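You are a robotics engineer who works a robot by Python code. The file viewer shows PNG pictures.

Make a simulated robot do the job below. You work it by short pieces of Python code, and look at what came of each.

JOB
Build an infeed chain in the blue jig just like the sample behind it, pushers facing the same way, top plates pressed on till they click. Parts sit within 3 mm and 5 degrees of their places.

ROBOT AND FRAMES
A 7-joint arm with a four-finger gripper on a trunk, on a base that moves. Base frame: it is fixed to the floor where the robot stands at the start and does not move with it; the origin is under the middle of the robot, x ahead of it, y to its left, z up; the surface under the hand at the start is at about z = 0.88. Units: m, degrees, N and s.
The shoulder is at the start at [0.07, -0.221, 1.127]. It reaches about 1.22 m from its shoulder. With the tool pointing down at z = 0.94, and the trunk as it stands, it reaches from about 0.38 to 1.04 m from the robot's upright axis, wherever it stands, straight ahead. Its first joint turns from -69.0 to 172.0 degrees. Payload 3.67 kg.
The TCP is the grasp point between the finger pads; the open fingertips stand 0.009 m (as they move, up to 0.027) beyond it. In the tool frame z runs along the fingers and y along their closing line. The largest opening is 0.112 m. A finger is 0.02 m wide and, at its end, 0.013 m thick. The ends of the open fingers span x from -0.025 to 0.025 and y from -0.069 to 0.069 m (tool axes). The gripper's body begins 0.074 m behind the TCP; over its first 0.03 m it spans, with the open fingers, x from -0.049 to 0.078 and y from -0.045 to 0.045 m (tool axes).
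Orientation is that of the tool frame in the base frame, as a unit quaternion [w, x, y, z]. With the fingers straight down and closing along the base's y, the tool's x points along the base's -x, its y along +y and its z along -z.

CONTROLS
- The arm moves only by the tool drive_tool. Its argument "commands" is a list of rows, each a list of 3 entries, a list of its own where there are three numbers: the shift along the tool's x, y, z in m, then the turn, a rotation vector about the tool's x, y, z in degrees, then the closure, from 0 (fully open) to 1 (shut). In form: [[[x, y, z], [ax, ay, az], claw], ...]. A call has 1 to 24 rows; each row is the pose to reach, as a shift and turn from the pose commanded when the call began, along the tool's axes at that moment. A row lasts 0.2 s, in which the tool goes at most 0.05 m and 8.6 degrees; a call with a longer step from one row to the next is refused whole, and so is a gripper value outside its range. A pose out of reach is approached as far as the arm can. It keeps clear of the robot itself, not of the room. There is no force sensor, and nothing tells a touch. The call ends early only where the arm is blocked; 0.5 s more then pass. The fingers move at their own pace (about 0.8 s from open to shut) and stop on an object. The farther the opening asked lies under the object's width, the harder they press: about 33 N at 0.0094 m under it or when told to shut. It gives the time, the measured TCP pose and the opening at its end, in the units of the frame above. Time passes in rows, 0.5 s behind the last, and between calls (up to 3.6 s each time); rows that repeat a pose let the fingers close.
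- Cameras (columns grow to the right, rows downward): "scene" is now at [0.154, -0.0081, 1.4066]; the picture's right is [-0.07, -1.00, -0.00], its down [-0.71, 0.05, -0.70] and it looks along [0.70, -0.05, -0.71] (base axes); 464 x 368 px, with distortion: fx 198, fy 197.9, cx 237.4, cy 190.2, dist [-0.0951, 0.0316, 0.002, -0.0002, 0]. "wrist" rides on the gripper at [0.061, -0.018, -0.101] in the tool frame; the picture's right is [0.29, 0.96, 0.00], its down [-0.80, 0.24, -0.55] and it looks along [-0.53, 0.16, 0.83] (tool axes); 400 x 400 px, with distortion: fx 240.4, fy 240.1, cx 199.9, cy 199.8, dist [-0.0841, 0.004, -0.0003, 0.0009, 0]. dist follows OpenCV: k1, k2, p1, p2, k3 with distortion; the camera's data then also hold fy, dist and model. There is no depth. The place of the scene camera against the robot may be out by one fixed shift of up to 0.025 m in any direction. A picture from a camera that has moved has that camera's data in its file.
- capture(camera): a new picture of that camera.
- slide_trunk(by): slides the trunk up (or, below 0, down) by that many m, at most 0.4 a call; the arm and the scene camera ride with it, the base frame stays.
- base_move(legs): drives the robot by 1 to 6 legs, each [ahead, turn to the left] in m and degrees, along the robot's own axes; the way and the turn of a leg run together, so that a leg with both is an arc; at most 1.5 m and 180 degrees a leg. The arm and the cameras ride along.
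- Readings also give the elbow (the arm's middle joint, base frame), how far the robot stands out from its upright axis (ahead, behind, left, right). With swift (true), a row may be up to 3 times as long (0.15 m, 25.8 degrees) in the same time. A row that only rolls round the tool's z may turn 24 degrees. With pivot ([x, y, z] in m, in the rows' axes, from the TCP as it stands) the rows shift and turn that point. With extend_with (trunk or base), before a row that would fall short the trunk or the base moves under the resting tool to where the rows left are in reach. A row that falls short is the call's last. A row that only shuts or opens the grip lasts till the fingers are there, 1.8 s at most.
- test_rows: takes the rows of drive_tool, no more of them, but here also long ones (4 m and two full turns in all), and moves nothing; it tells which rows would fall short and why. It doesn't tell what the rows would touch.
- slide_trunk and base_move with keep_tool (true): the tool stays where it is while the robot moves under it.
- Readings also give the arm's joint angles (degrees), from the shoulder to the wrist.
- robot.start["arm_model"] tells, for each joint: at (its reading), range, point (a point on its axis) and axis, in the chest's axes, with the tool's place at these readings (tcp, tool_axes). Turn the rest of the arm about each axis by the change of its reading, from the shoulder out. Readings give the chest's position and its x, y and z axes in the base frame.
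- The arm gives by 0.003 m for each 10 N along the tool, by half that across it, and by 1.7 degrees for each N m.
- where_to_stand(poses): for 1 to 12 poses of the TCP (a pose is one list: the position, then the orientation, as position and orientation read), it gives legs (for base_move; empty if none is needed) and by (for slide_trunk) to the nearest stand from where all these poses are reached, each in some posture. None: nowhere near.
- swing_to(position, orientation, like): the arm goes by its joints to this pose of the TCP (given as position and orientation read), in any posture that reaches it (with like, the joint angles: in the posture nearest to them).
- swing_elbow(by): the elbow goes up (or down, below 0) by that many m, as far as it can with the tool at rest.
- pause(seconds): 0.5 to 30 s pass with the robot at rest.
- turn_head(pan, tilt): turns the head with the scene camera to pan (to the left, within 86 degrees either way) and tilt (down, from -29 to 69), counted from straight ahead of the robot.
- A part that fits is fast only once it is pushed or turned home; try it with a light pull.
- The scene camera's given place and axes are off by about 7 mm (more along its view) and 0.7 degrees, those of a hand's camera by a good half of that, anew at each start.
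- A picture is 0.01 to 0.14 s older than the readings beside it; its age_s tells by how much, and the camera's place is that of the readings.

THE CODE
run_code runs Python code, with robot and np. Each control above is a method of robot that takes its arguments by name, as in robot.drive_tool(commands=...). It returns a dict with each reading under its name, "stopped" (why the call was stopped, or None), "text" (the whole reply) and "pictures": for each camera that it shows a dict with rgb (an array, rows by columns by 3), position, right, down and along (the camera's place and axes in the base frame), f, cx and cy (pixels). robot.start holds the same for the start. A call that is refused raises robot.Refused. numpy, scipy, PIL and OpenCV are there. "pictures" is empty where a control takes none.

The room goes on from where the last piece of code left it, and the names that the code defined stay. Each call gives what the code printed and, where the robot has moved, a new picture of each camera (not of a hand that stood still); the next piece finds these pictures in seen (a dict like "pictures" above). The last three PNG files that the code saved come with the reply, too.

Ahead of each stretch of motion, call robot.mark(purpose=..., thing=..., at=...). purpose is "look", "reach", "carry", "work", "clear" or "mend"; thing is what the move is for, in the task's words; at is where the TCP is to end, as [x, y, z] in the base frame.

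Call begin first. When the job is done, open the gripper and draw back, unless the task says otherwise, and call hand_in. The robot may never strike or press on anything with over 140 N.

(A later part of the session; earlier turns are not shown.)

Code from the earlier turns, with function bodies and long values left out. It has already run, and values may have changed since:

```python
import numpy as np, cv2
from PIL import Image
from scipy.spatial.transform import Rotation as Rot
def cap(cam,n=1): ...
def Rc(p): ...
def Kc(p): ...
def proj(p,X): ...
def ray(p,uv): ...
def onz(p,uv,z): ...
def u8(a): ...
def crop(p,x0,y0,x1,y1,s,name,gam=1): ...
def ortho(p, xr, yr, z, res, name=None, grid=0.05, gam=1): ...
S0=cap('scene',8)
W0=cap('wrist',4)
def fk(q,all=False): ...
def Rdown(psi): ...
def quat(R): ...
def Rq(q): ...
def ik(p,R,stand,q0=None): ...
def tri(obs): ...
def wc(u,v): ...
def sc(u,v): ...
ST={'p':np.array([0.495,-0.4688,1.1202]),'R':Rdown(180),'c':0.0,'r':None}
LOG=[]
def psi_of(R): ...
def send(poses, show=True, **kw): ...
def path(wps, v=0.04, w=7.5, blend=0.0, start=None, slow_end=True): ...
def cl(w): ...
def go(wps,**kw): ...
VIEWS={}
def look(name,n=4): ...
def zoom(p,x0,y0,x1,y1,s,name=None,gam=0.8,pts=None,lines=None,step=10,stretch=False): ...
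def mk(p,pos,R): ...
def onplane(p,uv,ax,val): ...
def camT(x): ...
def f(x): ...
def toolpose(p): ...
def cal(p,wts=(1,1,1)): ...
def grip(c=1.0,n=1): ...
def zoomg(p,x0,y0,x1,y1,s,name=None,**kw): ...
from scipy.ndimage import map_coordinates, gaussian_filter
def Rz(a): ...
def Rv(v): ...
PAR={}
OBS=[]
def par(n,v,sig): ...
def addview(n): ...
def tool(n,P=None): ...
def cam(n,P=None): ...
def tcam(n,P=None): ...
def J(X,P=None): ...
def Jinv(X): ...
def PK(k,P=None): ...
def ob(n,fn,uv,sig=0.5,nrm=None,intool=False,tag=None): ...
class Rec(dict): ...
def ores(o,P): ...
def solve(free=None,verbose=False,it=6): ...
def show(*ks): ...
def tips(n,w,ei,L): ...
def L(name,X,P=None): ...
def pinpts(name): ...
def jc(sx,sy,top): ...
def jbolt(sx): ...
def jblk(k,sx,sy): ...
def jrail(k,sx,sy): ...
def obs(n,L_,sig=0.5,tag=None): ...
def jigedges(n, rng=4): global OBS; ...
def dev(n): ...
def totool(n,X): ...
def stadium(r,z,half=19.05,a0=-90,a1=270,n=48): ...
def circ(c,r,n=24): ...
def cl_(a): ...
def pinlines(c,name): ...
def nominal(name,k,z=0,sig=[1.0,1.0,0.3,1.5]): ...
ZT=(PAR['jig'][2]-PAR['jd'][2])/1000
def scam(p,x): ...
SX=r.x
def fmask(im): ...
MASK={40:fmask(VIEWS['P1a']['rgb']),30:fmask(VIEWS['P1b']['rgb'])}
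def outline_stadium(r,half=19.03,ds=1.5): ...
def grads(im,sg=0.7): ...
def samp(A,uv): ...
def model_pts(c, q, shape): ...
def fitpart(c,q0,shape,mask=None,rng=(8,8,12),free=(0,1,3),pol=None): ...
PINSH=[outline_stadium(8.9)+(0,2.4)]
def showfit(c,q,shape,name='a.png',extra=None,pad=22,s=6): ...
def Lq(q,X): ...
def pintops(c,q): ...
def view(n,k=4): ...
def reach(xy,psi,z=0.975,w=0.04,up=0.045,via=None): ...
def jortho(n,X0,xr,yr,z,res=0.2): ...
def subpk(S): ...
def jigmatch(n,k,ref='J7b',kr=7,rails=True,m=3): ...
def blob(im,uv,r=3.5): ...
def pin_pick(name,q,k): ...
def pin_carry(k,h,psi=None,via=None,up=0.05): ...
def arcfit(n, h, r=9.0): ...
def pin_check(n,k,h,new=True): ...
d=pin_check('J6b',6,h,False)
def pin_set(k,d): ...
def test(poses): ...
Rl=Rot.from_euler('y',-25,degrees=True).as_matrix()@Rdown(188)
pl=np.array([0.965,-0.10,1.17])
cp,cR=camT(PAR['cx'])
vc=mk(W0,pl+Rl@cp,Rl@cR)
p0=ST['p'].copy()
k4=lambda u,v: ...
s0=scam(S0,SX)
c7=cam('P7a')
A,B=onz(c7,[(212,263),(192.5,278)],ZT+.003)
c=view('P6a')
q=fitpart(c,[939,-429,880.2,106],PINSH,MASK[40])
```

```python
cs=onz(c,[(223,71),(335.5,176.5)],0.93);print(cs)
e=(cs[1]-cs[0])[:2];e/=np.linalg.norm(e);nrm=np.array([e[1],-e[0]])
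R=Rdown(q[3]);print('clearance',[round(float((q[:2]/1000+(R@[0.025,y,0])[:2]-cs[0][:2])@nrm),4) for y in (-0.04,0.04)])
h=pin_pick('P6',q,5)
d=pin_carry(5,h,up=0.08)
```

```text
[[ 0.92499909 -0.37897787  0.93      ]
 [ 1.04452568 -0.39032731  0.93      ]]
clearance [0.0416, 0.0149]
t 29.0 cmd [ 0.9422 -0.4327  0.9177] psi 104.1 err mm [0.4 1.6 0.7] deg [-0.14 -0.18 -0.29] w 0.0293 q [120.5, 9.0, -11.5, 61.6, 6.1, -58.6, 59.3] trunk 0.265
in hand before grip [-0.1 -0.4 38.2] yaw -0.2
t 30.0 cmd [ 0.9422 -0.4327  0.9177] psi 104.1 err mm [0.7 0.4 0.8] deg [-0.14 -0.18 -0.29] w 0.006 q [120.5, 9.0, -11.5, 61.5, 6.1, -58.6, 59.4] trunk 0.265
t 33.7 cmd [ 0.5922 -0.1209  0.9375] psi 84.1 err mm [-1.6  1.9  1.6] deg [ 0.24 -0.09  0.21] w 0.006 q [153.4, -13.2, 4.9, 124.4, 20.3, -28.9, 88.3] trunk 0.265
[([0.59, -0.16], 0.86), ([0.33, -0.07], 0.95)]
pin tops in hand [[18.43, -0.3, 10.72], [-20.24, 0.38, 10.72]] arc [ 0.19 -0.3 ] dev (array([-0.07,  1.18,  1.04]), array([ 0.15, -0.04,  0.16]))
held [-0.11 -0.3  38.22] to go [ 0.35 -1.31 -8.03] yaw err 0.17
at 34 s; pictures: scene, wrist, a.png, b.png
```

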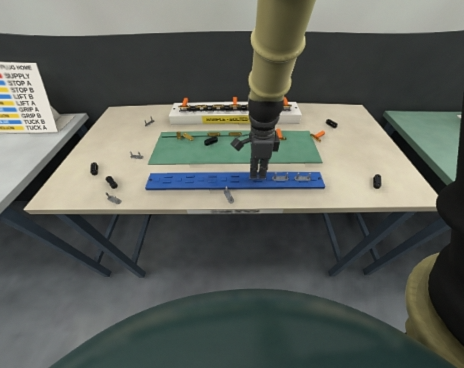

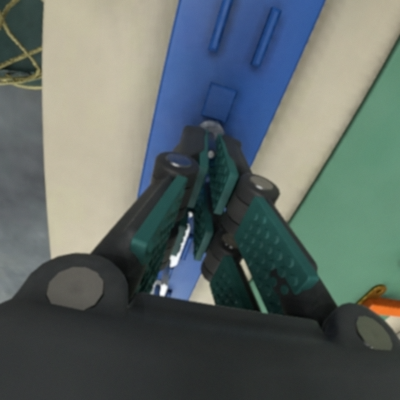

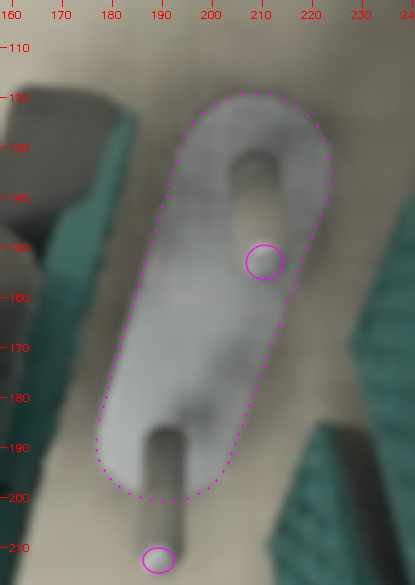

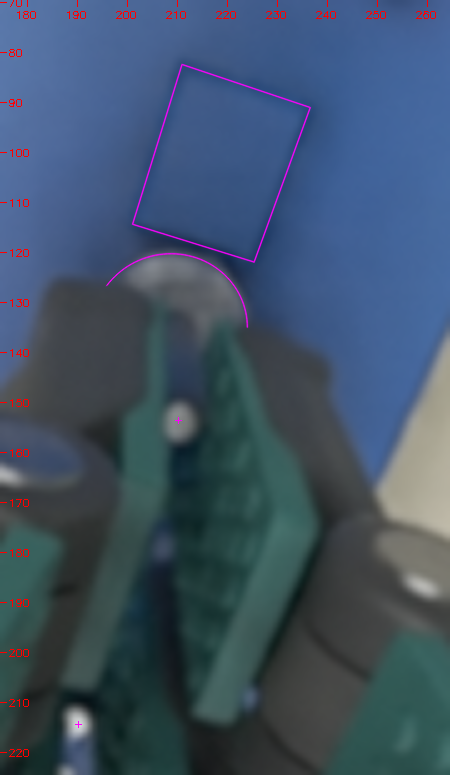

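```python
pin_set(5,d)
s0=scam(S0,SX);print('wall foot',onz(s0,[(35,210),(455,218)],0.0).round(3))
cw=cam('S1')
TG={'P2':(0.538,-0.019,20),'P3':(0.568,0.356,59),'P4':(0.773,0.326,73),'P5':(1.018,0.322,146),'B1':(0.545,-0.54,148),'B2':(0.905,-0.52,45),'B3':(0.825,0.033,120),'B4':(0.715,0.475,20),'B5':(0.64,0.385,40),'B6':(1.114,-0.065,137),'G1':(0.89,0.17,15),'U1':(0.83,-0.17,174),'U3':(0.81,-0.42,110)}
for k in (1,2,3,4,5,6,7): TG['J%d'%k]=tuple(J([PK(k),0,0])[:2])+(84,)
for k in (1,4,7): TG['K%d'%k]=tuple(J([PK(k),-15,0])[:2])+(174,)
def emu(p,psi,stand):
    bx,by,h,dz=stand;return Rz(-h)@(np.array(p)-[bx,by,dz]),Rdown(psi-h)
def testq(poses):
    rows=[[(ST['R'].T@(np.array(p)-ST['p'])).tolist(),np.degrees(Rot.from_matrix(ST['R'].T@R).as_rotvec()).tolist(),0.5] for p,R in poses]
    return robot.test_rows(commands=rows)['text']
for stand in [(0.03,0.007,26,0.0),(0.03,0.007,26,0.12),(0.05,0.01,20,0.12),(0.02,0.005,35,0.12)]:
    bad=[]
    for k,v in TG.items():
        z0=0.908 if k[0] in'PBGU' else 0.93
        t=testq([emu([0.65,-0.1,1.02],100,stand),emu([v[0],v[1],0.995],v[2],stand),emu([v[0],v[1],z0],v[2],stand)])
        if 'every row' not in t: bad.append(k+':'+t[18:110])
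    print(stand,*bad,sep='\n   ')
```

```text
t 34.5 cmd [ 0.5925 -0.1222  0.9292] psi 84.1 err mm [-0.6  0.8  0.8] deg [-0.01 -0.16  0.05] w 0.006 q [152.5, -13.2, 4.7, 124.3, 20.3, -28.2, 88.1] trunk 0.265
t 35.2 cmd [ 0.5925 -0.1222  0.9292] psi 84.1 err mm [1.5 0.1 0.5] deg [-0.01 -0.16  0.21] w 0.03 q [152.4, -13.2, 4.7, 124.4, 20.4, -28.0, 88.1] trunk 0.265
seat [-0.61 -0.73  0.  ] 0.13
wall foot [[ 1.382  1.852  0.   ]
 [ 0.985 -2.038  0.   ]]
(0.03, 0.007, 26, 0.0)
   P2:row 3 (row 3: joint 4 at its end (1 is at the shoulder); short by 0.044 m and 0.0 degrees; t
   P3:row 2, 3 (row 2: the arm would meet the robot's body; short by 0.023 m and 2.0 degrees; anot
   B4:row 2, 3 (row 2: the arm would meet the robot's body; short by 0.181 m and 25.0 degrees; ano
   B5:row 2, 3 (row 2: the arm would meet the robot's body; short by 0.085 m and 11.0 degrees; ano
(0.03, 0.007, 26, 0.12)
   P2:row 2 (row 2: joint 4 at its end (1 is at the shoulder); short by 0.006 m and 3.0 degrees; a
   P3:row 2, 3 (row 2: the arm would meet the robot's body; short by 0.044 m and 4.0 degrees; anot
   B4:row 2, 3 (row 2: the arm would meet the robot's body; short by 0.169 m and 23.0 degrees; ano
   B5:row 2, 3 (row 2: the arm would meet the robot's body; short by 0.079 m and 10.0 degrees; ano
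(0.05, 0.01, 20, 0.12)
   P3:row 2, 3 (row 2: the arm would meet the robot's body; short by 0.08 m and 7.0 degrees; anoth
   B4:row 2, 3 (row 2: the arm would meet the robot's body; short by 0.202 m and 28.0 degrees; ano
   B5:row 2, 3 (row 2: the arm would meet the robot's body; short by 0.119 m and 15.0 degrees; ano
(0.02, 0.005, 35, 0.12)
   P2:row 2, 3 (row 2: joint 4 at its end (1 is at the shoulder); short by 0.043 m and 24.0 degree
   B4:row 2, 3 (row 2: the arm would meet the robot's body; short by 0.116 m and 16.0 degrees; ano
   B5:row 2, 3 (row 2: the arm would meet the robot's body; short by 0.03 m and 4.0 degrees; anoth
at 35 s; pictures: scene, wrist, c.png
```

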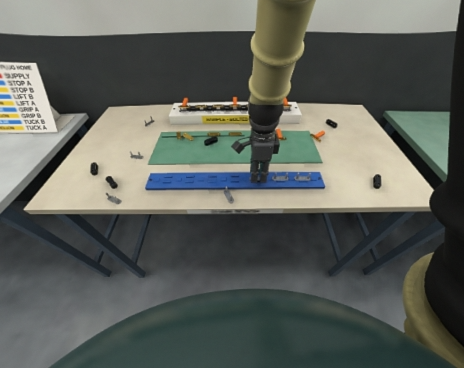

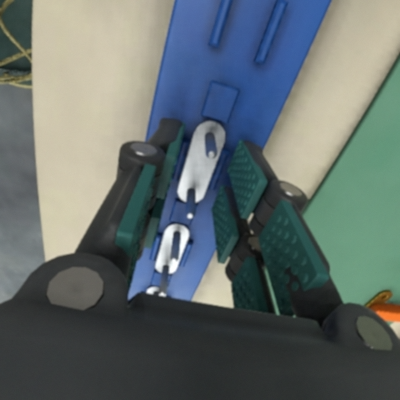

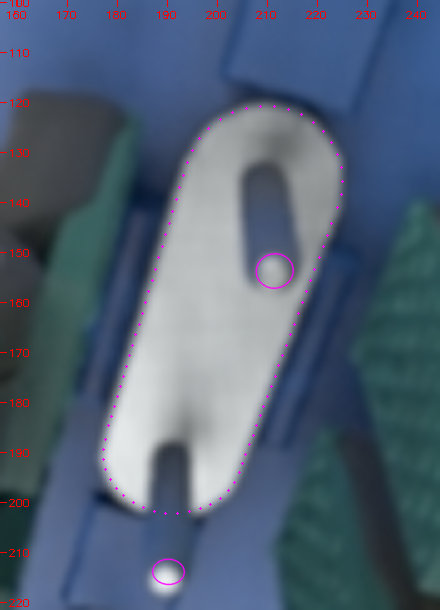

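```python
TG.update({'P2':(0.538,-0.019,200),'P3':(0.568,0.356,239),'P4':(0.773,0.326,253),'P5':(1.018,0.322,146),'P5b':(1.018,0.322,326),'B4':(0.715,0.475,200),'B5':(0.64,0.385,220),'G1':(0.89,0.17,195),'B2':(0.905,-0.52,225),'B3b':(0.825,0.033,300)})
for k in (1,2,3,4,5,6,7): TG['Jb%d'%k]=tuple(J([PK(k),0,0])[:2])+(264,)
def teststand(stand,keys=None):
    bad=[]
    for k,v in TG.items():
        if keys and k not in keys: continue
        z0=0.908 if k[0] in'PBGU' else 0.92
        t=testq([emu([0.65,-0.1,1.02],180,stand),emu([v[0],v[1],0.995],v[2],stand),emu([v[0],v[1],z0],v[2],stand)])
        if 'every row' not in t: bad.append(k+':'+t[18:100])
    print(stand,*bad,sep='\n   ')
for stand in [(0,0,0,0),(0.03,0.007,26,0.0),(0.03,0.007,26,0.1),(0.05,0.01,20,0.1),(0.0,0.0,35,0.0)]: teststand(stand)
```

```text
(0, 0, 0, 0)
   P5:row 2, 3 (row 2: joint 2 at its end (1 is at the shoulder); short by 0.102 m and 7
   B4:row 2, 3 (row 2: joint 2 at its end (1 is at the shoulder); short by 0.013 m and 1
   B6:row 2, 3 (row 2: the arm is stretched; short by 0.059 m and 5.0 degrees; no clear 
   P5b:row 2, 3 (row 2: the arm would meet the robot's body; short by 0.181 m and 69.0 de
   B3b:row 2, 3 (row 2: the arm would meet the robot's body; short by 0.073 m and 79.0 de
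(0.03, 0.007, 26, 0.0)
   P2:row 3 (row 3: joint 4 at its end (1 is at the shoulder); short by 0.033 m and 0.0 
   P5b:row 2, 3 (row 2: the arm would meet the robot's body; short by 0.123 m and 47.0 de
   B3b:row 2, 3 (row 2: the arm would meet the robot's body; short by 0.05 m and 54.0 deg
(0.03, 0.007, 26, 0.1)
   P2:row 2 (row 2: joint 4 at its end (1 is at the shoulder); short by 0.007 m and 1.0 
   P5b:row 2, 3 (row 2: joint 2, 7 at its end (1 is at the shoulder); short by 0.111 m an
   B3b:row 2, 3 (row 2: the arm would meet the robot's body; short by 0.04 m and 43.0 deg
(0.05, 0.01, 20, 0.1)
   P5b:row 2, 3 (row 2: the arm would meet the robot's body; short by 0.133 m and 51.0 de
   B3b:row 2, 3 (row 2: the arm would meet the robot's body; short by 0.049 m and 53.0 de
(0.0, 0.0, 35, 0.0)
   P2:row 3 (row 3: joint 4 at its end (1 is at the shoulder); short by 0.055 m and 0.0 
   P5b:row 2, 3 (row 2: joint 2, 7 at its end (1 is at the shoulder); short by 0.09 m and
   B3b:row 2, 3 (row 2: the arm would meet the robot's body; short by 0.037 m and 40.0 de
at 35 s; pictures: scene, wrist
```

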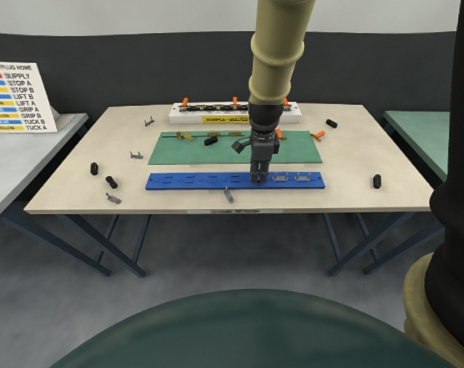

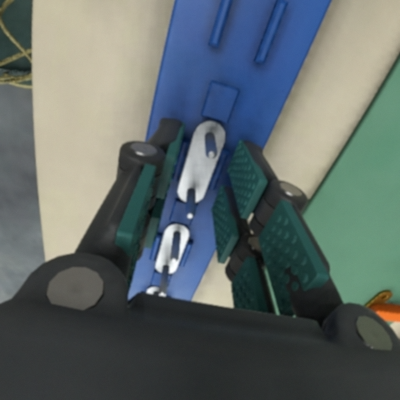

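```python
def jortho(n,X0,xr,yr,z,res=0.2,sg=1):
    xs=np.arange(xr[0],xr[1]+1e-6,res);ys=np.arange(yr[0],yr[1]+1e-6,res);Y,X=np.meshgrid(ys,xs)
    uv=proj(cam(n),J(np.stack([sg*X+X0,sg*Y,X*0+z],-1))).astype(np.float32)
    g=VIEWS[n]['rgb'].astype(np.float32);g=np.log(g[...,2]*.6+g[...,1]*.4+5)
    a=cv2.remap(g,uv[...,0],uv[...,1],cv2.INTER_CUBIC,borderMode=cv2.BORDER_REPLICATE)
    return (gaussian_filter(a,0.3/res)-gaussian_filter(a,1.5/res)).astype(np.float32)
def side(n): return 1 if np.cos(np.radians(psi_of(tool(n)[1])-PAR['jig'][3]))>0 else -1
TOPSH=[outline_stadium(9.1)+(2.4,2.4)]
def jigmatch(n,k,ref='J7b',kr=7,rails=True,m=3):
    out=[];sg=side(n);nb='L%d'%(k-sg)
    if nb in PAR:
        c=cam(n);q=fitpart(c,PAR[nb],TOPSH,None,rng=(0,0,0),free=(0,1));X=np.array([-sg*19.03,0,2.4])
        out.append(('nb',(Jinv(q[:3]/1000)-Jinv(PAR[nb][:3]/1000))[:2].round(2).tolist()))
        if np.linalg.norm(q[:2]-PAR[nb][:2])<2.5: ob(n,lambda P:L(nb,X,P),proj(c,Lq(q,X)),0.45,tag='nb')
        return out
    for xr,yr,z in ([((34,51),(-11,11),2.5)]+([((58,72),(-17,17),4.0)] if rails else [])):
        T=jortho(ref,PK(kr),xr,yr,z);I=jortho(n,PK(k),(xr[0]-m,xr[1]+m),(yr[0]-m,yr[1]+m),z,sg=sg)
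        i,j,sc_=subpk(cv2.matchTemplate(I,T,cv2.TM_CCOEFF_NORMED));d=sg*np.array([i*.2-m,j*.2-m,0]);X=np.array([sg*np.mean(xr),0,z])
        out.append((d[:2].round(2).tolist(),round(float(sc_),2)))
        if sc_>0.5: ob(n,lambda P,X=X:J(X+[PK(k,P),0,0],P),proj(cam(n),J(X+d+[PK(k),0,0])),0.45,tag='match')
    return out
def pin_check(n,k,h,new=True):
    if new:
        view(n);jigedges(n);solve(['v'+n]);print(jigmatch(n,k,rails=k>1));solve(['v'+n,'jig','pitch']);jigedges(n);solve(['v'+n,'jig'])
    c=tcam(n);zt=(h[2]-27.5)/1000;im=VIEWS[n]['rgb'];sg=side(n)
    U=[blob(im,proj(c,[(h[0]+s_*19.03)/1000,0,zt])) for s_ in(1,-1)];A=onz(c,U,zt)*1000;af=arcfit(n,h)
    print('pin tops in hand',A.round(2).tolist(),'arc',af.round(2),'dev',dev(n))
    hh=np.array([np.median([A[0,0]-19.03,h[0],af[0]]),(A[0,1]+af[1])/2+0.2,h[2]]);t,R=tool(n);d=J([PK(k),0,0])-(t+R@hh/1000)
    print('held',hh.round(2),'to go',(d*1000).round(2),'yaw err',round((psi_of(R)-PAR['jig'][3]+90)%180-90,2))
    cc=cam(n)
    ls=[proj(cc,cl_(np.array([jblk(k-.5*sg,a,b)(PAR) for a,b in[(1,1),(1,-1),(-1,-1),(-1,1)]]))),proj(c,(stadium(9,0,a0=-70,a1=70)+hh-[0,0,2.4])/1000)]
    zoom(VIEWS[n],175,50,265,225,5,'b.png',lines=ls,pts=U)
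    return d
def rollpath(psi0,psi1,pts):
    # spreads a long roll over the way points
    return [(p,Rdown(psi0+(psi1-psi0)*f),c) for p,f,c in pts]
robot.mark(purpose="reach",thing="pin link in front of the jig",at=[0.538,-0.019,0.918])
p0=ST['p'].copy()
go([(p0+[0,0,0.045],ST['R'],ST['c']),([0.538,-0.019,0.975],Rdown(200),cl(0.04))],blend=0.6,v=0.045,w=8.2)
c=view('P2a');jigedges('P2a');solve(['vP2a']);c=cam('P2a');q=fitpart(c,[538,-19,880.2,200],PINSH,MASK[40]);print(q.round(1));showfit(c,q,PINSH,extra=pintops(c,q))
```

```text
t 39.3 cmd [ 0.538 -0.019  0.975] psi 200.0 err mm [-0.8 -0.1  1. ] deg [ 0.15 -0.21  0.04] w 0.0398 q [154.0, 1.7, 28.4, 126.9, -25.1, -32.9, 26.7] trunk 0.265
[545.5 -17.7 880.2 196.7]
at 39 s; pictures: scene, wrist, a.png
```

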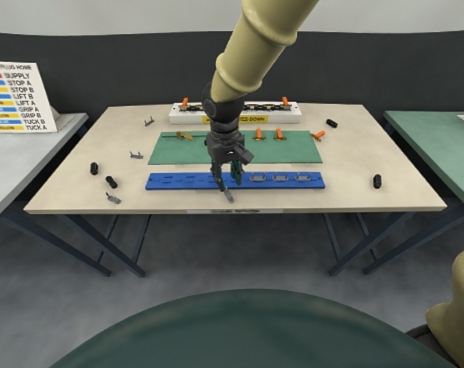

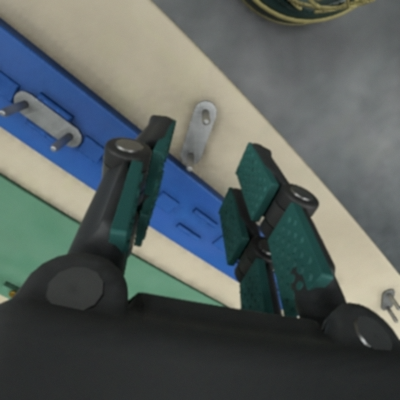

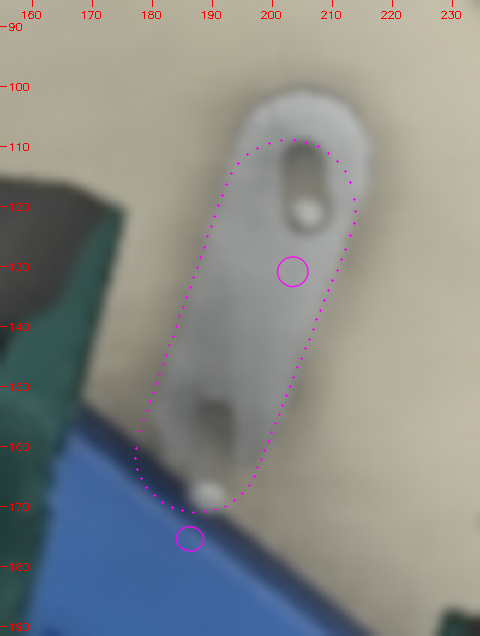

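```python
def clickpin(name,n,U,z=880.4,q0=None):
    c=cam(n)
    if name not in PAR:
        A,B=onz(c,[U[0],U[2]],(z+2.4)/1000);par(name,np.r_[(A+B)[:2]*500,z,np.degrees(np.arctan2(*(A-B)[[1,0]]))%360],[10,10,0.7,5])
    ob(n,pinpts(name),U,0.4,tag=name);solve([name,'v'+n]);print(name,PAR[name].round(2),(ores(OBS[-1],PAR)*.4).round(1));return PAR[name].copy()
def pin_pick(name,q,k,hz=0.0375):
    R=Rdown(q[3]);go([(np.array(q[:3])/1000+[0,0,hz]-np.r_[dev(name+'a')[0][:2],0]/2000,R,cl(0.03))],v=0.03)
    c=view(name+'b');q2=fitpart(c,q,PINSH,MASK[30],rng=(0,0,0));h=totool(name+'b',q2[:3]/1000)*1000
    print('in hand before grip',h.round(1),'yaw',(q2[3]-psi_of(tool(name+'b')[1])).round(1))
    z=showfit(c,q2,PINSH,None,extra=pintops(c,q2),pad=22,s=5);Image.fromarray(z).save('a.png')
    assert abs(h[0])<2.5 and abs(h[1])<3
    r=grip(1.0);assert 0.004<r['grip_width']<0.008
    return h
q=clickpin('P2','P2a',[(205.2,112.3),(205.9,120.9),(190.3,155.2),(189.2,168)])
h=pin_pick('P2',q,4,hz=0.0422)
d=pin_carry(4,h,psi=PAR['jig'][3]+180)
```

```text
P2 [538.69 -20.04 880.58 198.1 ] [-0.2 -0.   0.1  0.2 -0.1 -0.2  0.2 -0.1]
t 40.5 cmd [ 0.539  -0.0199  0.9228] psi 198.1 err mm [-0.1  1.1  0.2] deg [0.23 0.04 0.09] w 0.0297 q [149.7, -2.0, 26.0, 127.2, -25.3, -26.6, 28.4] trunk 0.265
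in hand before grip [ 0.1 -0.9 42.4] yaw -0.2
t 41.2 cmd [ 0.539  -0.0199  0.9228] psi 198.1 err mm [0.1 1.  0. ] deg [0.23 0.04 0.09] w 0.0057 q [149.7, -2.0, 26.0, 127.2, -25.3, -26.5, 28.4] trunk 0.265
t 44.1 cmd [ 0.6    -0.0452  0.9417] psi 264.1 err mm [ 0.1  0.2 -0.9] deg [ 0.    0.   -0.11] w 0.0057 q [140.9, 14.3, 33.9, 120.5, -49.5, -42.2, -22.4] trunk 0.265
[('nb', [0.46, 0.6])]
pin tops in hand [[20.03, -0.07, 14.9], [-19.05, 0.3, 14.9]] arc [ 0.96 -0.3 ] dev (array([ 0.89, -0.04, -0.34]), array([-0.02, -0.02, -0.07]))
held [ 0.96  0.02 42.4 ] to go [-0.78  0.96 -6.66] yaw err -0.06
at 44 s; pictures: scene, wrist, a.png, b.png
```

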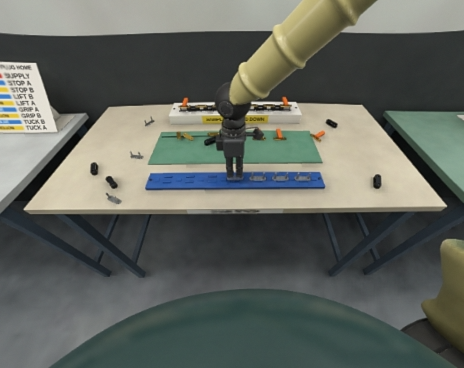

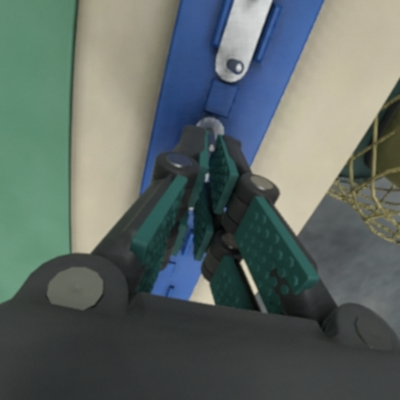

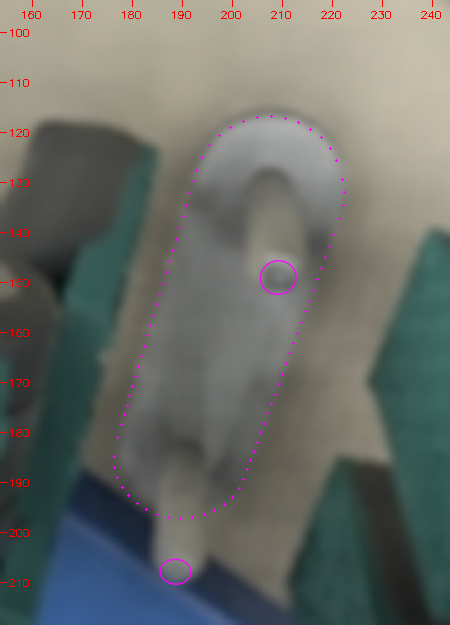

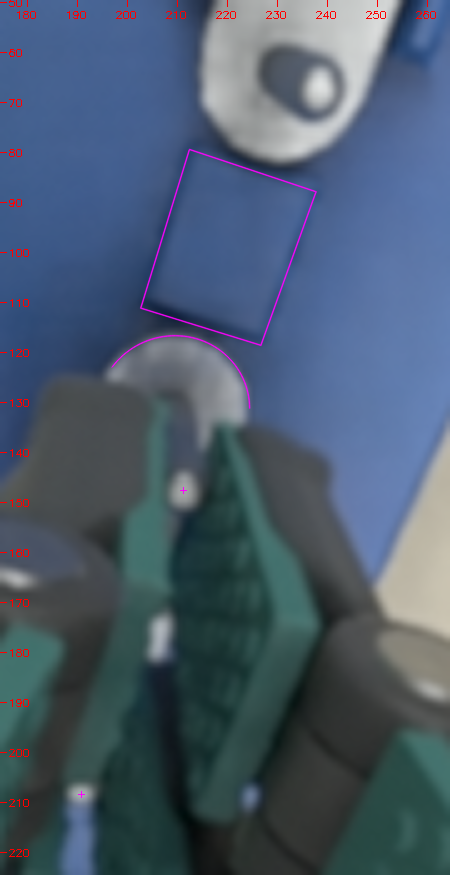

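```python
d[1]-=0.0003
def pin_set(k,d):
    p0=ST['p'].copy();R=ST['R']
    robot.mark(purpose="carry",thing="pin link into pocket %d of the jig"%k,at=(p0+d).tolist())
    send([(p0+[d[0],d[1],d[2]+0.005],R,1),(p0+[d[0],d[1],d[2]+0.002],R,1),(p0+d+[0,0,-0.0002],R,1)])
    robot.mark(purpose="clear",thing="pin link in pocket %d"%k,at=ST['p'].tolist())
    grip(cl(0.03))
    n='J%dd'%k;view(n);jigedges(n);solve(['v'+n]);jigmatch(n,k,rails=k>1);solve(['v'+n])
    c=cam(n);q0=np.r_[J([PK(k),0,0])*1000,PAR['jig'][3]];q=fitpart(c,q0,TOPSH,MASK[30],rng=(0,0,0))
    e=Jinv(q[:3]/1000)-[PK(k),0,0];print('seat',e.round(2),(q[3]-q0[3]).round(2))
    par('L%d'%k,q,[.5,.5,.4,.7])
    showfit(c,q,TOPSH,'c.png',extra=pintops(c,q),pad=20,s=5)
    assert np.abs(e).max()<1.6
pin_set(4,d)
robot.mark(purpose="reach",thing="pin link at the near left",at=[0.568,0.356,0.918])
reach((0.568,0.356),239)
c=view('P3a');q=fitpart(c,[568,356,880.4,239],PINSH,MASK[40],rng=(5,5,8));print(q.round(1));showfit(c,q,PINSH,extra=pintops(c,q))
```

```text
t 44.8 cmd [ 0.5992 -0.0445  0.9348] psi 264.1 err mm [0.8 0.6 1.6] deg [ 0.    0.   -0.11] w 0.0057 q [140.6, 13.9, 33.7, 120.6, -49.8, -41.6, -22.1] trunk 0.265
t 45.6 cmd [ 0.5992 -0.0445  0.9348] psi 264.1 err mm [ 0.4  1.4 -0. ] deg [-0.09 -0.08 -0.11] w 0.0299 q [140.5, 13.8, 33.5, 120.7, -49.9, -41.3, -21.9] trunk 0.265
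seat [0.46 0.47 0.  ] 0.09
t 48.7 cmd [0.568 0.356 0.975] psi 239.0 err mm [0.8 0.  1. ] deg [ 0.14  0.21 -0.02] w 0.0398 q [132.3, -17.1, 56.6, 88.7, -37.5, -56.0, 16.6] trunk 0.265
[567.5 355.6 880.4 240.3]
at 49 s; pictures: scene, wrist, c.png, a.png
```

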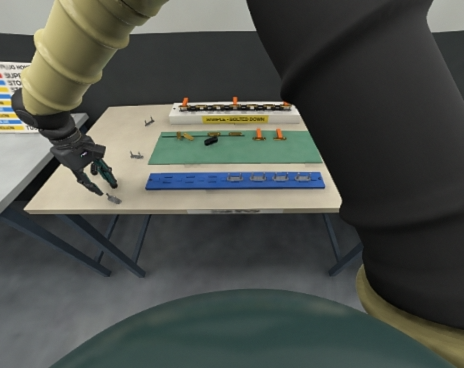

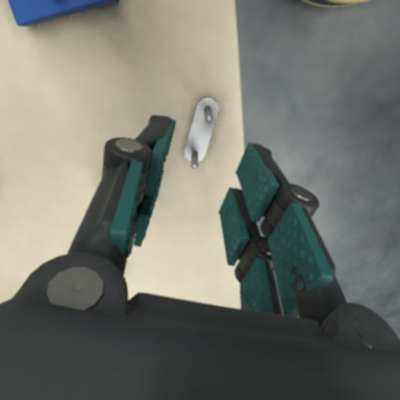

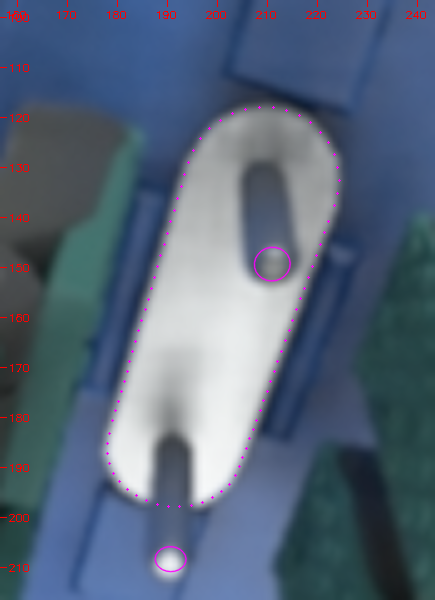

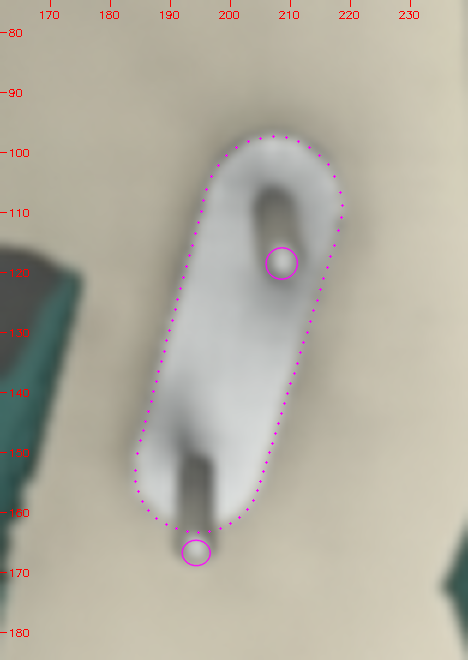

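```python
h=pin_pick('P3',q,3)
d=pin_carry(3,h,psi=PAR['jig'][3]+180,up=0.055)
```

```text
t 49.7 cmd [0.5668 0.3553 0.9179] psi 240.3 err mm [1.9 1.5 0.4] deg [-0.04 -0.16 -0.19] w 0.0302 q [127.9, -18.3, 55.1, 89.5, -42.6, -52.8, 18.8] trunk 0.265
in hand before grip [ 1.1  1.  37.4] yaw -0.9
t 50.5 cmd [0.5668 0.3553 0.9179] psi 240.3 err mm [-0.3  1.6 -1.2] deg [-0.04 -0.16 -0.19] w 0.0059 q [127.9, -18.3, 55.1, 89.6, -42.6, -52.7, 18.9] trunk 0.265
t 53.2 cmd [0.6079 0.0317 0.9367] psi 264.1 err mm [1.  2.  0.9] deg [-0.09 -0.08 -0.03] w 0.0059 q [131.6, 14.4, 46.5, 115.4, -58.0, -50.8, -10.9] trunk 0.265
[('nb', [0.52, -0.06])]
pin tops in hand [[20.35, -0.31, 9.92], [-18.64, 0.17, 9.92]] arc [ 0.83 -0.6 ] dev (array([0.99, 1.01, 0.37]), array([-0.07, -0.1 , -0.02]))
held [ 1.13 -0.26 37.42] to go [-1.29 -0.94 -7.36] yaw err -0.01
at 53 s; pictures: scene, wrist, a.png, b.png
```

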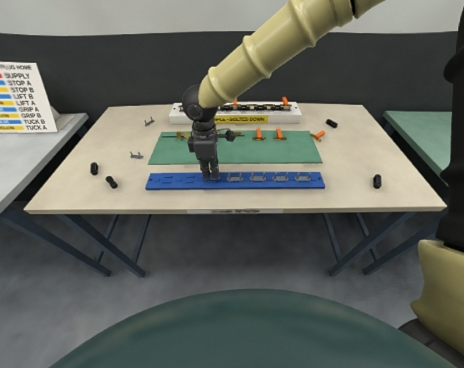

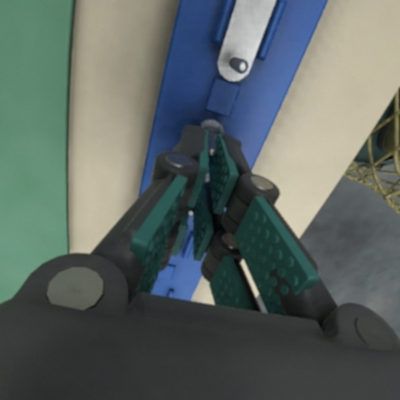

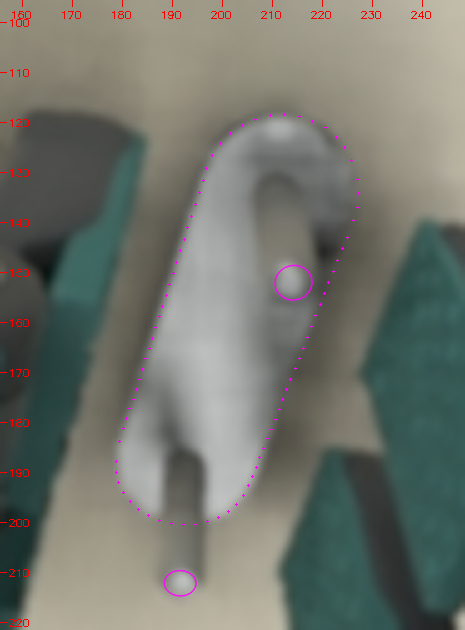

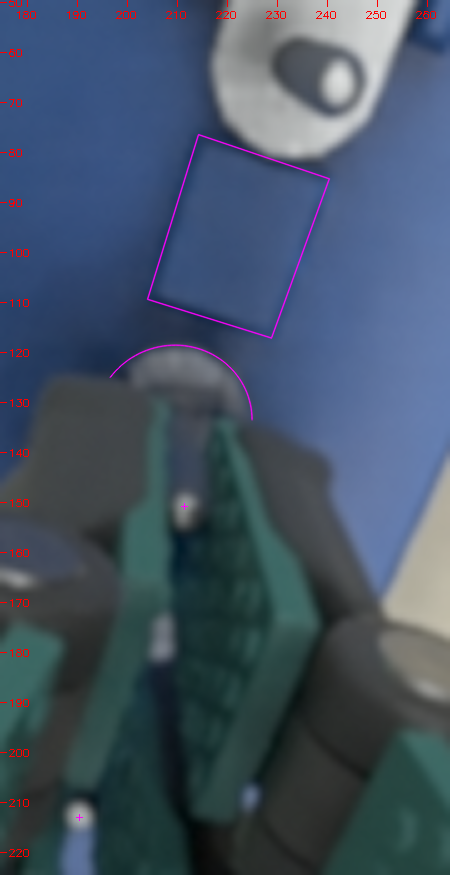

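```python
pin_set(3,d+[0.0002,0,0])
robot.mark(purpose="reach",thing="pin link left of the mat",at=[0.773,0.326,0.918])
reach((0.773,0.326),253)
c=view('P4a');q=fitpart(c,[773,326,880.4,253],PINSH,MASK[40],rng=(5,5,8));print(q.round(1));showfit(c,q,PINSH,extra=pintops(c,q))
```

```text
t 53.9 cmd [0.6068 0.0307 0.9292] psi 264.1 err mm [0.2 0.3 1.4] deg [ 0.08 -0.09 -0.11] w 0.0059 q [131.4, 14.4, 46.0, 115.8, -58.4, -50.0, -10.6] trunk 0.265
t 55.0 cmd [0.6068 0.0307 0.9292] psi 264.1 err mm [ 1.5  0.2 -0.3] deg [ 0.08 -0.09 -0.11] w 0.03 q [131.3, 14.3, 45.9, 115.8, -58.6, -49.8, -10.5] trunk 0.265
seat [0.4  0.63 0.  ] 0.07
t 57.7 cmd [0.773 0.326 0.975] psi 253.0 err mm [-0.2  0.5  0.8] deg [-0.12 -0.23 -0.25] w 0.0397 q [117.0, -14.9, 54.6, 62.2, -44.5, -70.3, -12.7] trunk 0.265
[777.2 327.5 880.4 252.1]
at 58 s; pictures: scene, wrist, c.png, a.png
```

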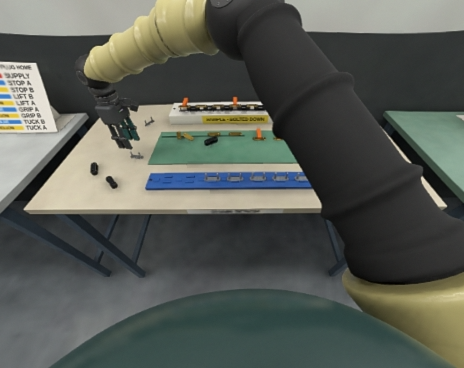

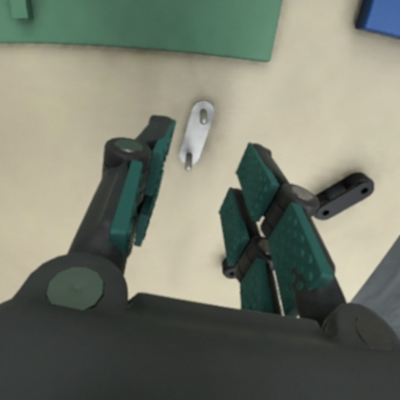

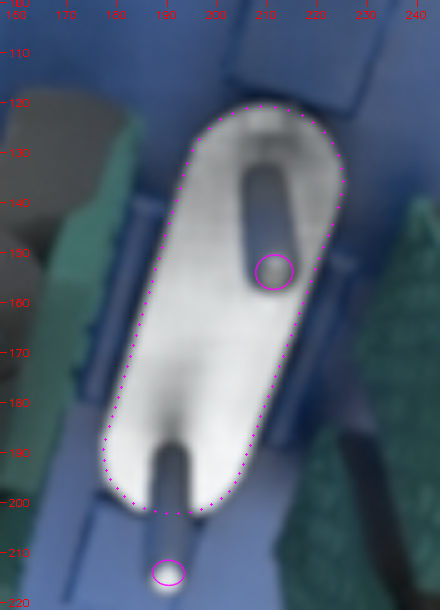

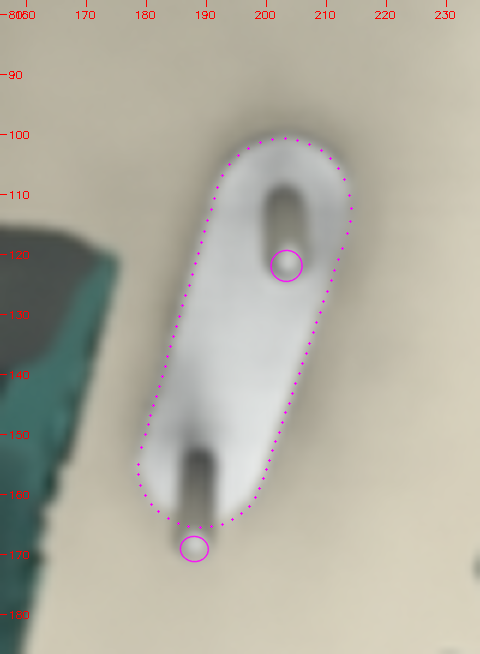

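```python
h=pin_pick('P4',q,2)
d=pin_carry(2,h,psi=PAR['jig'][3]+180,up=0.055)
```

```text
t 59.2 cmd [0.7766 0.327  0.9179] psi 252.1 err mm [ 1.4  0.4 -0.7] deg [-0.09 -0.07  0.25] w 0.0299 q [113.5, -15.8, 52.5, 61.8, -45.9, -67.2, -12.0] trunk 0.265
in hand before grip [ 0.1  1.6 36.9] yaw -0.6
t 59.7 cmd [0.7766 0.327  0.9179] psi 252.1 err mm [ 0.9  0.4 -0.4] deg [-0.09 -0.07  0.25] w 0.0063 q [113.6, -15.7, 52.5, 61.9, -45.9, -67.2, -11.9] trunk 0.265
t 62.0 cmd [0.6156 0.1064 0.9362] psi 264.1 err mm [ 0.2 -0.   1.4] deg [-0.16  0.01  0.14] w 0.0063 q [129.4, 7.5, 50.0, 109.5, -55.3, -52.0, -9.0] trunk 0.265
[('nb', [-0.43, -0.01])]
pin tops in hand [[20.0, -0.3, 9.4], [-18.14, -0.01, 9.4]] arc [ 1.03 -0.75] dev (array([0.38, 0.56, 0.54]), array([-0.07, -0.12,  0.09]))
held [ 0.97 -0.32 36.9 ] to go [-0.69  0.35 -7.54] yaw err 0.09
at 62 s; pictures: scene, wrist, a.png, b.png
```

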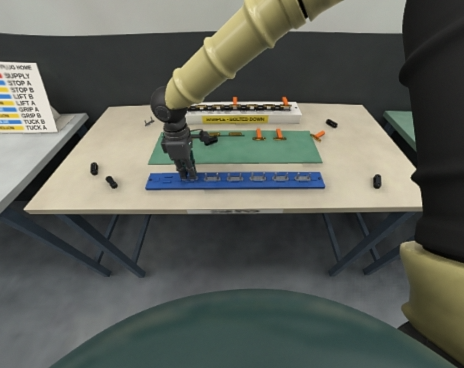

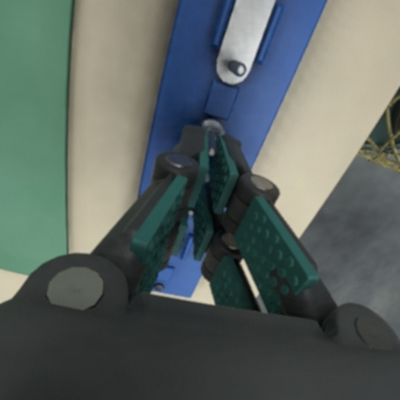

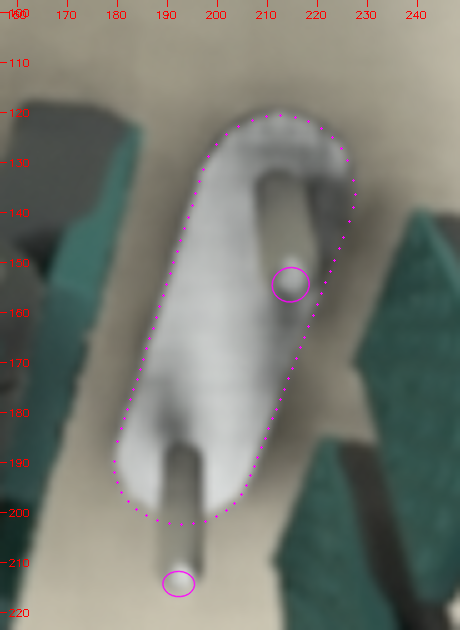

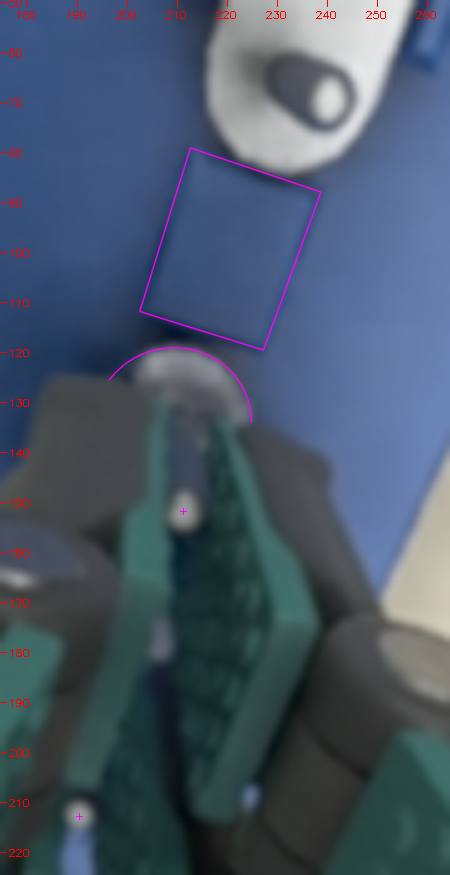

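```python
pin_set(2,d+[0.0003,0,0])
p0=ST['p'].copy()
go([(p0+[0,0,0.045],ST['R'],ST['c']),(p0+[0.06,-0.05,0.09],Rdown(240),cl(0.04))],blend=0.6)
CH=np.array([l[3]['chest position']+[np.degrees(np.arctan2(l[3]['chest axes'][0][1],l[3]['chest axes'][0][0]))]+l[3]['robot x, y, heading'] for l in LOG])
print(CH.mean(0).round(4),CH.std(0).round(4))
E=np.array([np.r_[(np.array(l[3]['position'])-l[0])*1000,np.degrees(Rot.from_matrix(Rq(l[3]['orientation'])@l[1].T).as_rotvec())] for l in LOG]);print(E.mean(0).round(2),E.std(0).round(2))
robot.mark(purpose="reach",thing="pin link left of the sample",at=[1.018,0.322,0.918])
r=robot.base_move(legs=[[0.033,26]]);print(r['text'])
```

```text
t 62.8 cmd [0.6153 0.1068 0.9285] psi 264.1 err mm [0.9 0.5 2.6] deg [-0.17 -0.15 -0.02] w 0.0063 q [129.2, 7.2, 49.6, 109.5, -55.6, -51.4, -8.8] trunk 0.265
t 63.5 cmd [0.6153 0.1068 0.9285] psi 264.1 err mm [ 0.7 -0.3  0.8] deg [-0.09 -0.24 -0.02] w 0.03 q [129.1, 7.1, 49.5, 109.6, -55.8, -51.1, -8.6] trunk 0.265
seat [ 1.24 -0.26  0.  ] 0.36
t 65.2 cmd [0.6753 0.0568 1.0185] psi 240.0 err mm [2.  1.1 0.4] deg [ 0.17 -0.3  -0.16] w 0.04 q [135.1, 11.5, 47.0, 103.7, -46.4, -57.6, 1.5] trunk 0.265
[ 0.0003 -0.0005  1.1268 -0.0003  0.0013 -0.0007  0.3   ] [0.0005 0.0008 0.0004 0.0029 0.     0.     0.    ]
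[ 0.47  0.64  0.53 -0.   -0.06 -0.01] [0.92 0.64 0.84 0.14 0.14 0.17]
time_s: 67.1
position: [0.6145, 0.3586, 1.0172]
orientation: [0.002, -0.683, 0.73, 0.001]
grip_width: 0.04
joint angles: [135.1, 11.4, 46.9, 103.7, -46.4, -57.6, 1.5]
elbow: [0.5688, -0.0612, 1.4727]
trunk travel left (down, up): [-0.575, 0.265]
robot x, y, heading: [0.03, 0.0055, 25.9]
stands out: [0.739, 0.28, 0.3, 0.381]
chest position: [0.0333, 0.0076, 1.1272]
chest axes: [[0.8977, 0.4407, -0.0004], [-0.4407, 0.8977, -0.0001], [0.0003, 0.0003, 1.0]]
head pan, tilt: [-6.0, 49.9]
at 67 s; pictures: scene, wrist, c.png
```

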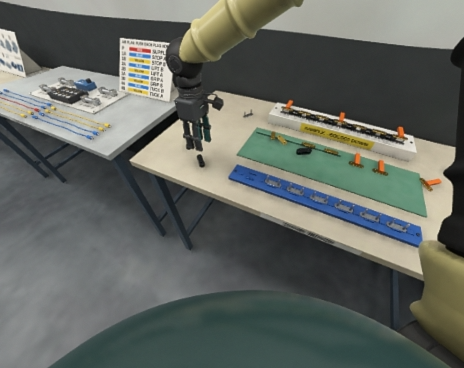

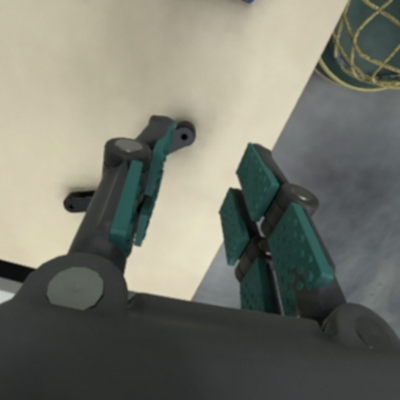

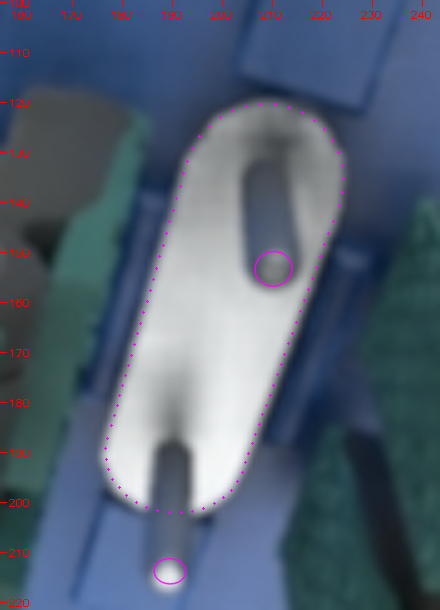

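```python
yaw=np.degrees(np.arctan2(0.4407,0.8977))
ST['p']=Rz(yaw)@(ST['p']+[0.0005,0.0006,0.0004])+[0.033,0.0078,0];ST['R']=Rz(yaw)@ST['R'];ST['r']=r;NL0=len(LOG)
print(ST['p'],psi_of(ST['R']))
wp=[([1.018,0.322,0.975],Rdown(326),cl(0.04))]
test(wp+[([1.018,0.322,0.917],Rdown(326),.7),([0.623,0.182,0.97],Rdown(264),1),([0.623,0.182,0.93],Rdown(264),1)])
go([([0.95,0.33,1.0185],Rdown(318),cl(0.04))]+wp,blend=0.8,v=0.045)
c=view('P5a');q=fitpart(c,[1018,322,880.4,326],PINSH,MASK[40],rng=(8,8,8));print(q.round(1));showfit(c,q,PINSH,extra=pintops(c,q))
```

```text
[0.61431935 0.35708841 1.01885792] 266.14740229517224
every row is in reach
t 70.5 cmd [1.018 0.322 0.975] psi 326.0 err mm [-2.7  0.7  0.2] deg [ 0.03  0.11 -0.08] w 0.04 q [106.3, 12.5, 53.9, 42.9, -55.2, -81.3, -97.4] trunk 0.265
[1021.3  323.4  880.4  325. ]
at 70 s; pictures: scene, wrist, a.png
```

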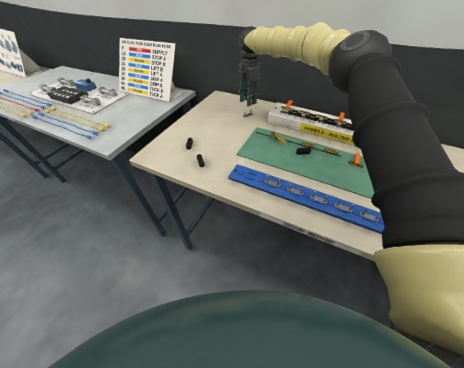

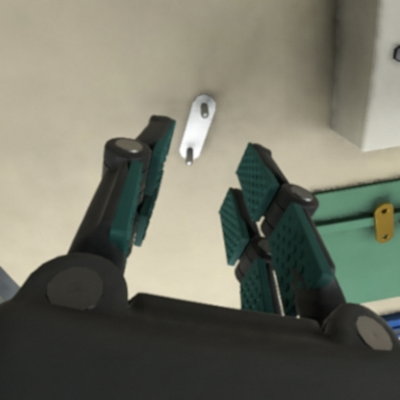

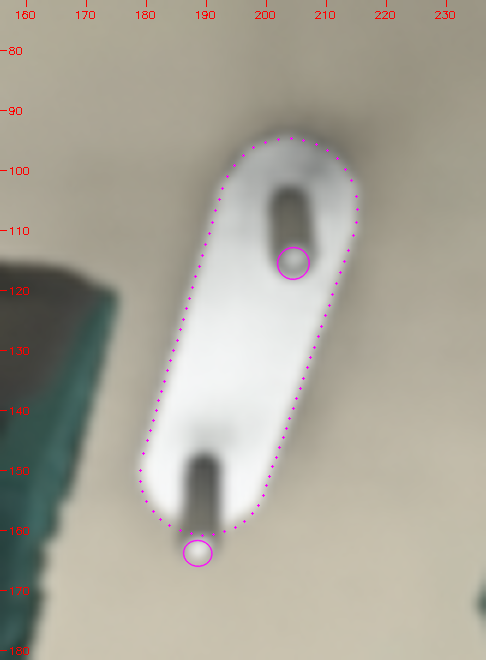

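```python
h=pin_pick('P5',q,1)
d=pin_carry(1,h,psi=PAR['jig'][3]+180,up=0.06)
print(PAR['vJ1b'].round(2));show('jig')
for o in OBS:
    if o['v']=='J1b': print(o['tag'],(ores(o,PAR)*o['sig']).round(1))
zoom(VIEWS['J1b'],190,0,300,125,6,'c.png')
```

```text
t 72.0 cmd [1.0218 0.3232 0.9179] psi 325.0 err mm [-0.7 -0.1  0.8] deg [ 0.15 -0.29 -0.12] w 0.0298 q [103.3, 12.2, 52.2, 42.9, -54.9, -77.3, -96.4] trunk 0.265
in hand before grip [ 0.8 -0.3 38.4] yaw 0.1
t 72.5 cmd [1.0218 0.3232 0.9179] psi 325.0 err mm [-0.4 -0.4  0.3] deg [ 0.15 -0.29 -0.12] w 0.0059 q [103.3, 12.2, 52.2, 42.8, -54.9, -77.3, -96.4] trunk 0.265
t 75.6 cmd [0.6235 0.1828 0.9377] psi 264.1 err mm [-0.5  0.5 -1.2] deg [0.   0.   0.05] w 0.0059 q [137.2, 25.5, 36.6, 121.8, -60.5, -49.1, 6.5] trunk 0.265
[('nb', [-1.14, -0.05])]
pin tops in hand [[19.92, -0.12, 10.9], [-18.82, 0.16, 10.9]] arc [ 0.81 -0.15] dev (array([-1.12,  1.44, -1.33]), array([ 0.1 , -0.  ,  0.02]))
held [ 0.81  0.06 38.4 ] to go [ 1.2  -1.53 -5.65] yaw err 0.02
[-1.73  1.16 -0.58  0.03  0.03 -0.  ]
jig [600.01 -45.22 892.32  84.1 ] +- [0.02 0.04 0.06 0.01]
nb [0.  0.4]
jedge [-0.1 -0.1  0.  -0.1 -0.1 -0.1 -0.   0.1 -0.1 -0.1 -0.2  0.1 -0.1 -0.   0.  -0.1 -0.  -0.2]
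jedge [-0.2 -0.1 -0.1 -0.1 -0.2 -0.2 -0.2 -0.1 -0.2 -0.1 -0.2 -0.1 -0.1 -0.1 -0.1 -0.2 -0.3 -0.1 -0.1 -0.3 -0.1 -0.2]
at 76 s; pictures: scene, wrist, a.png, b.png, c.png
```

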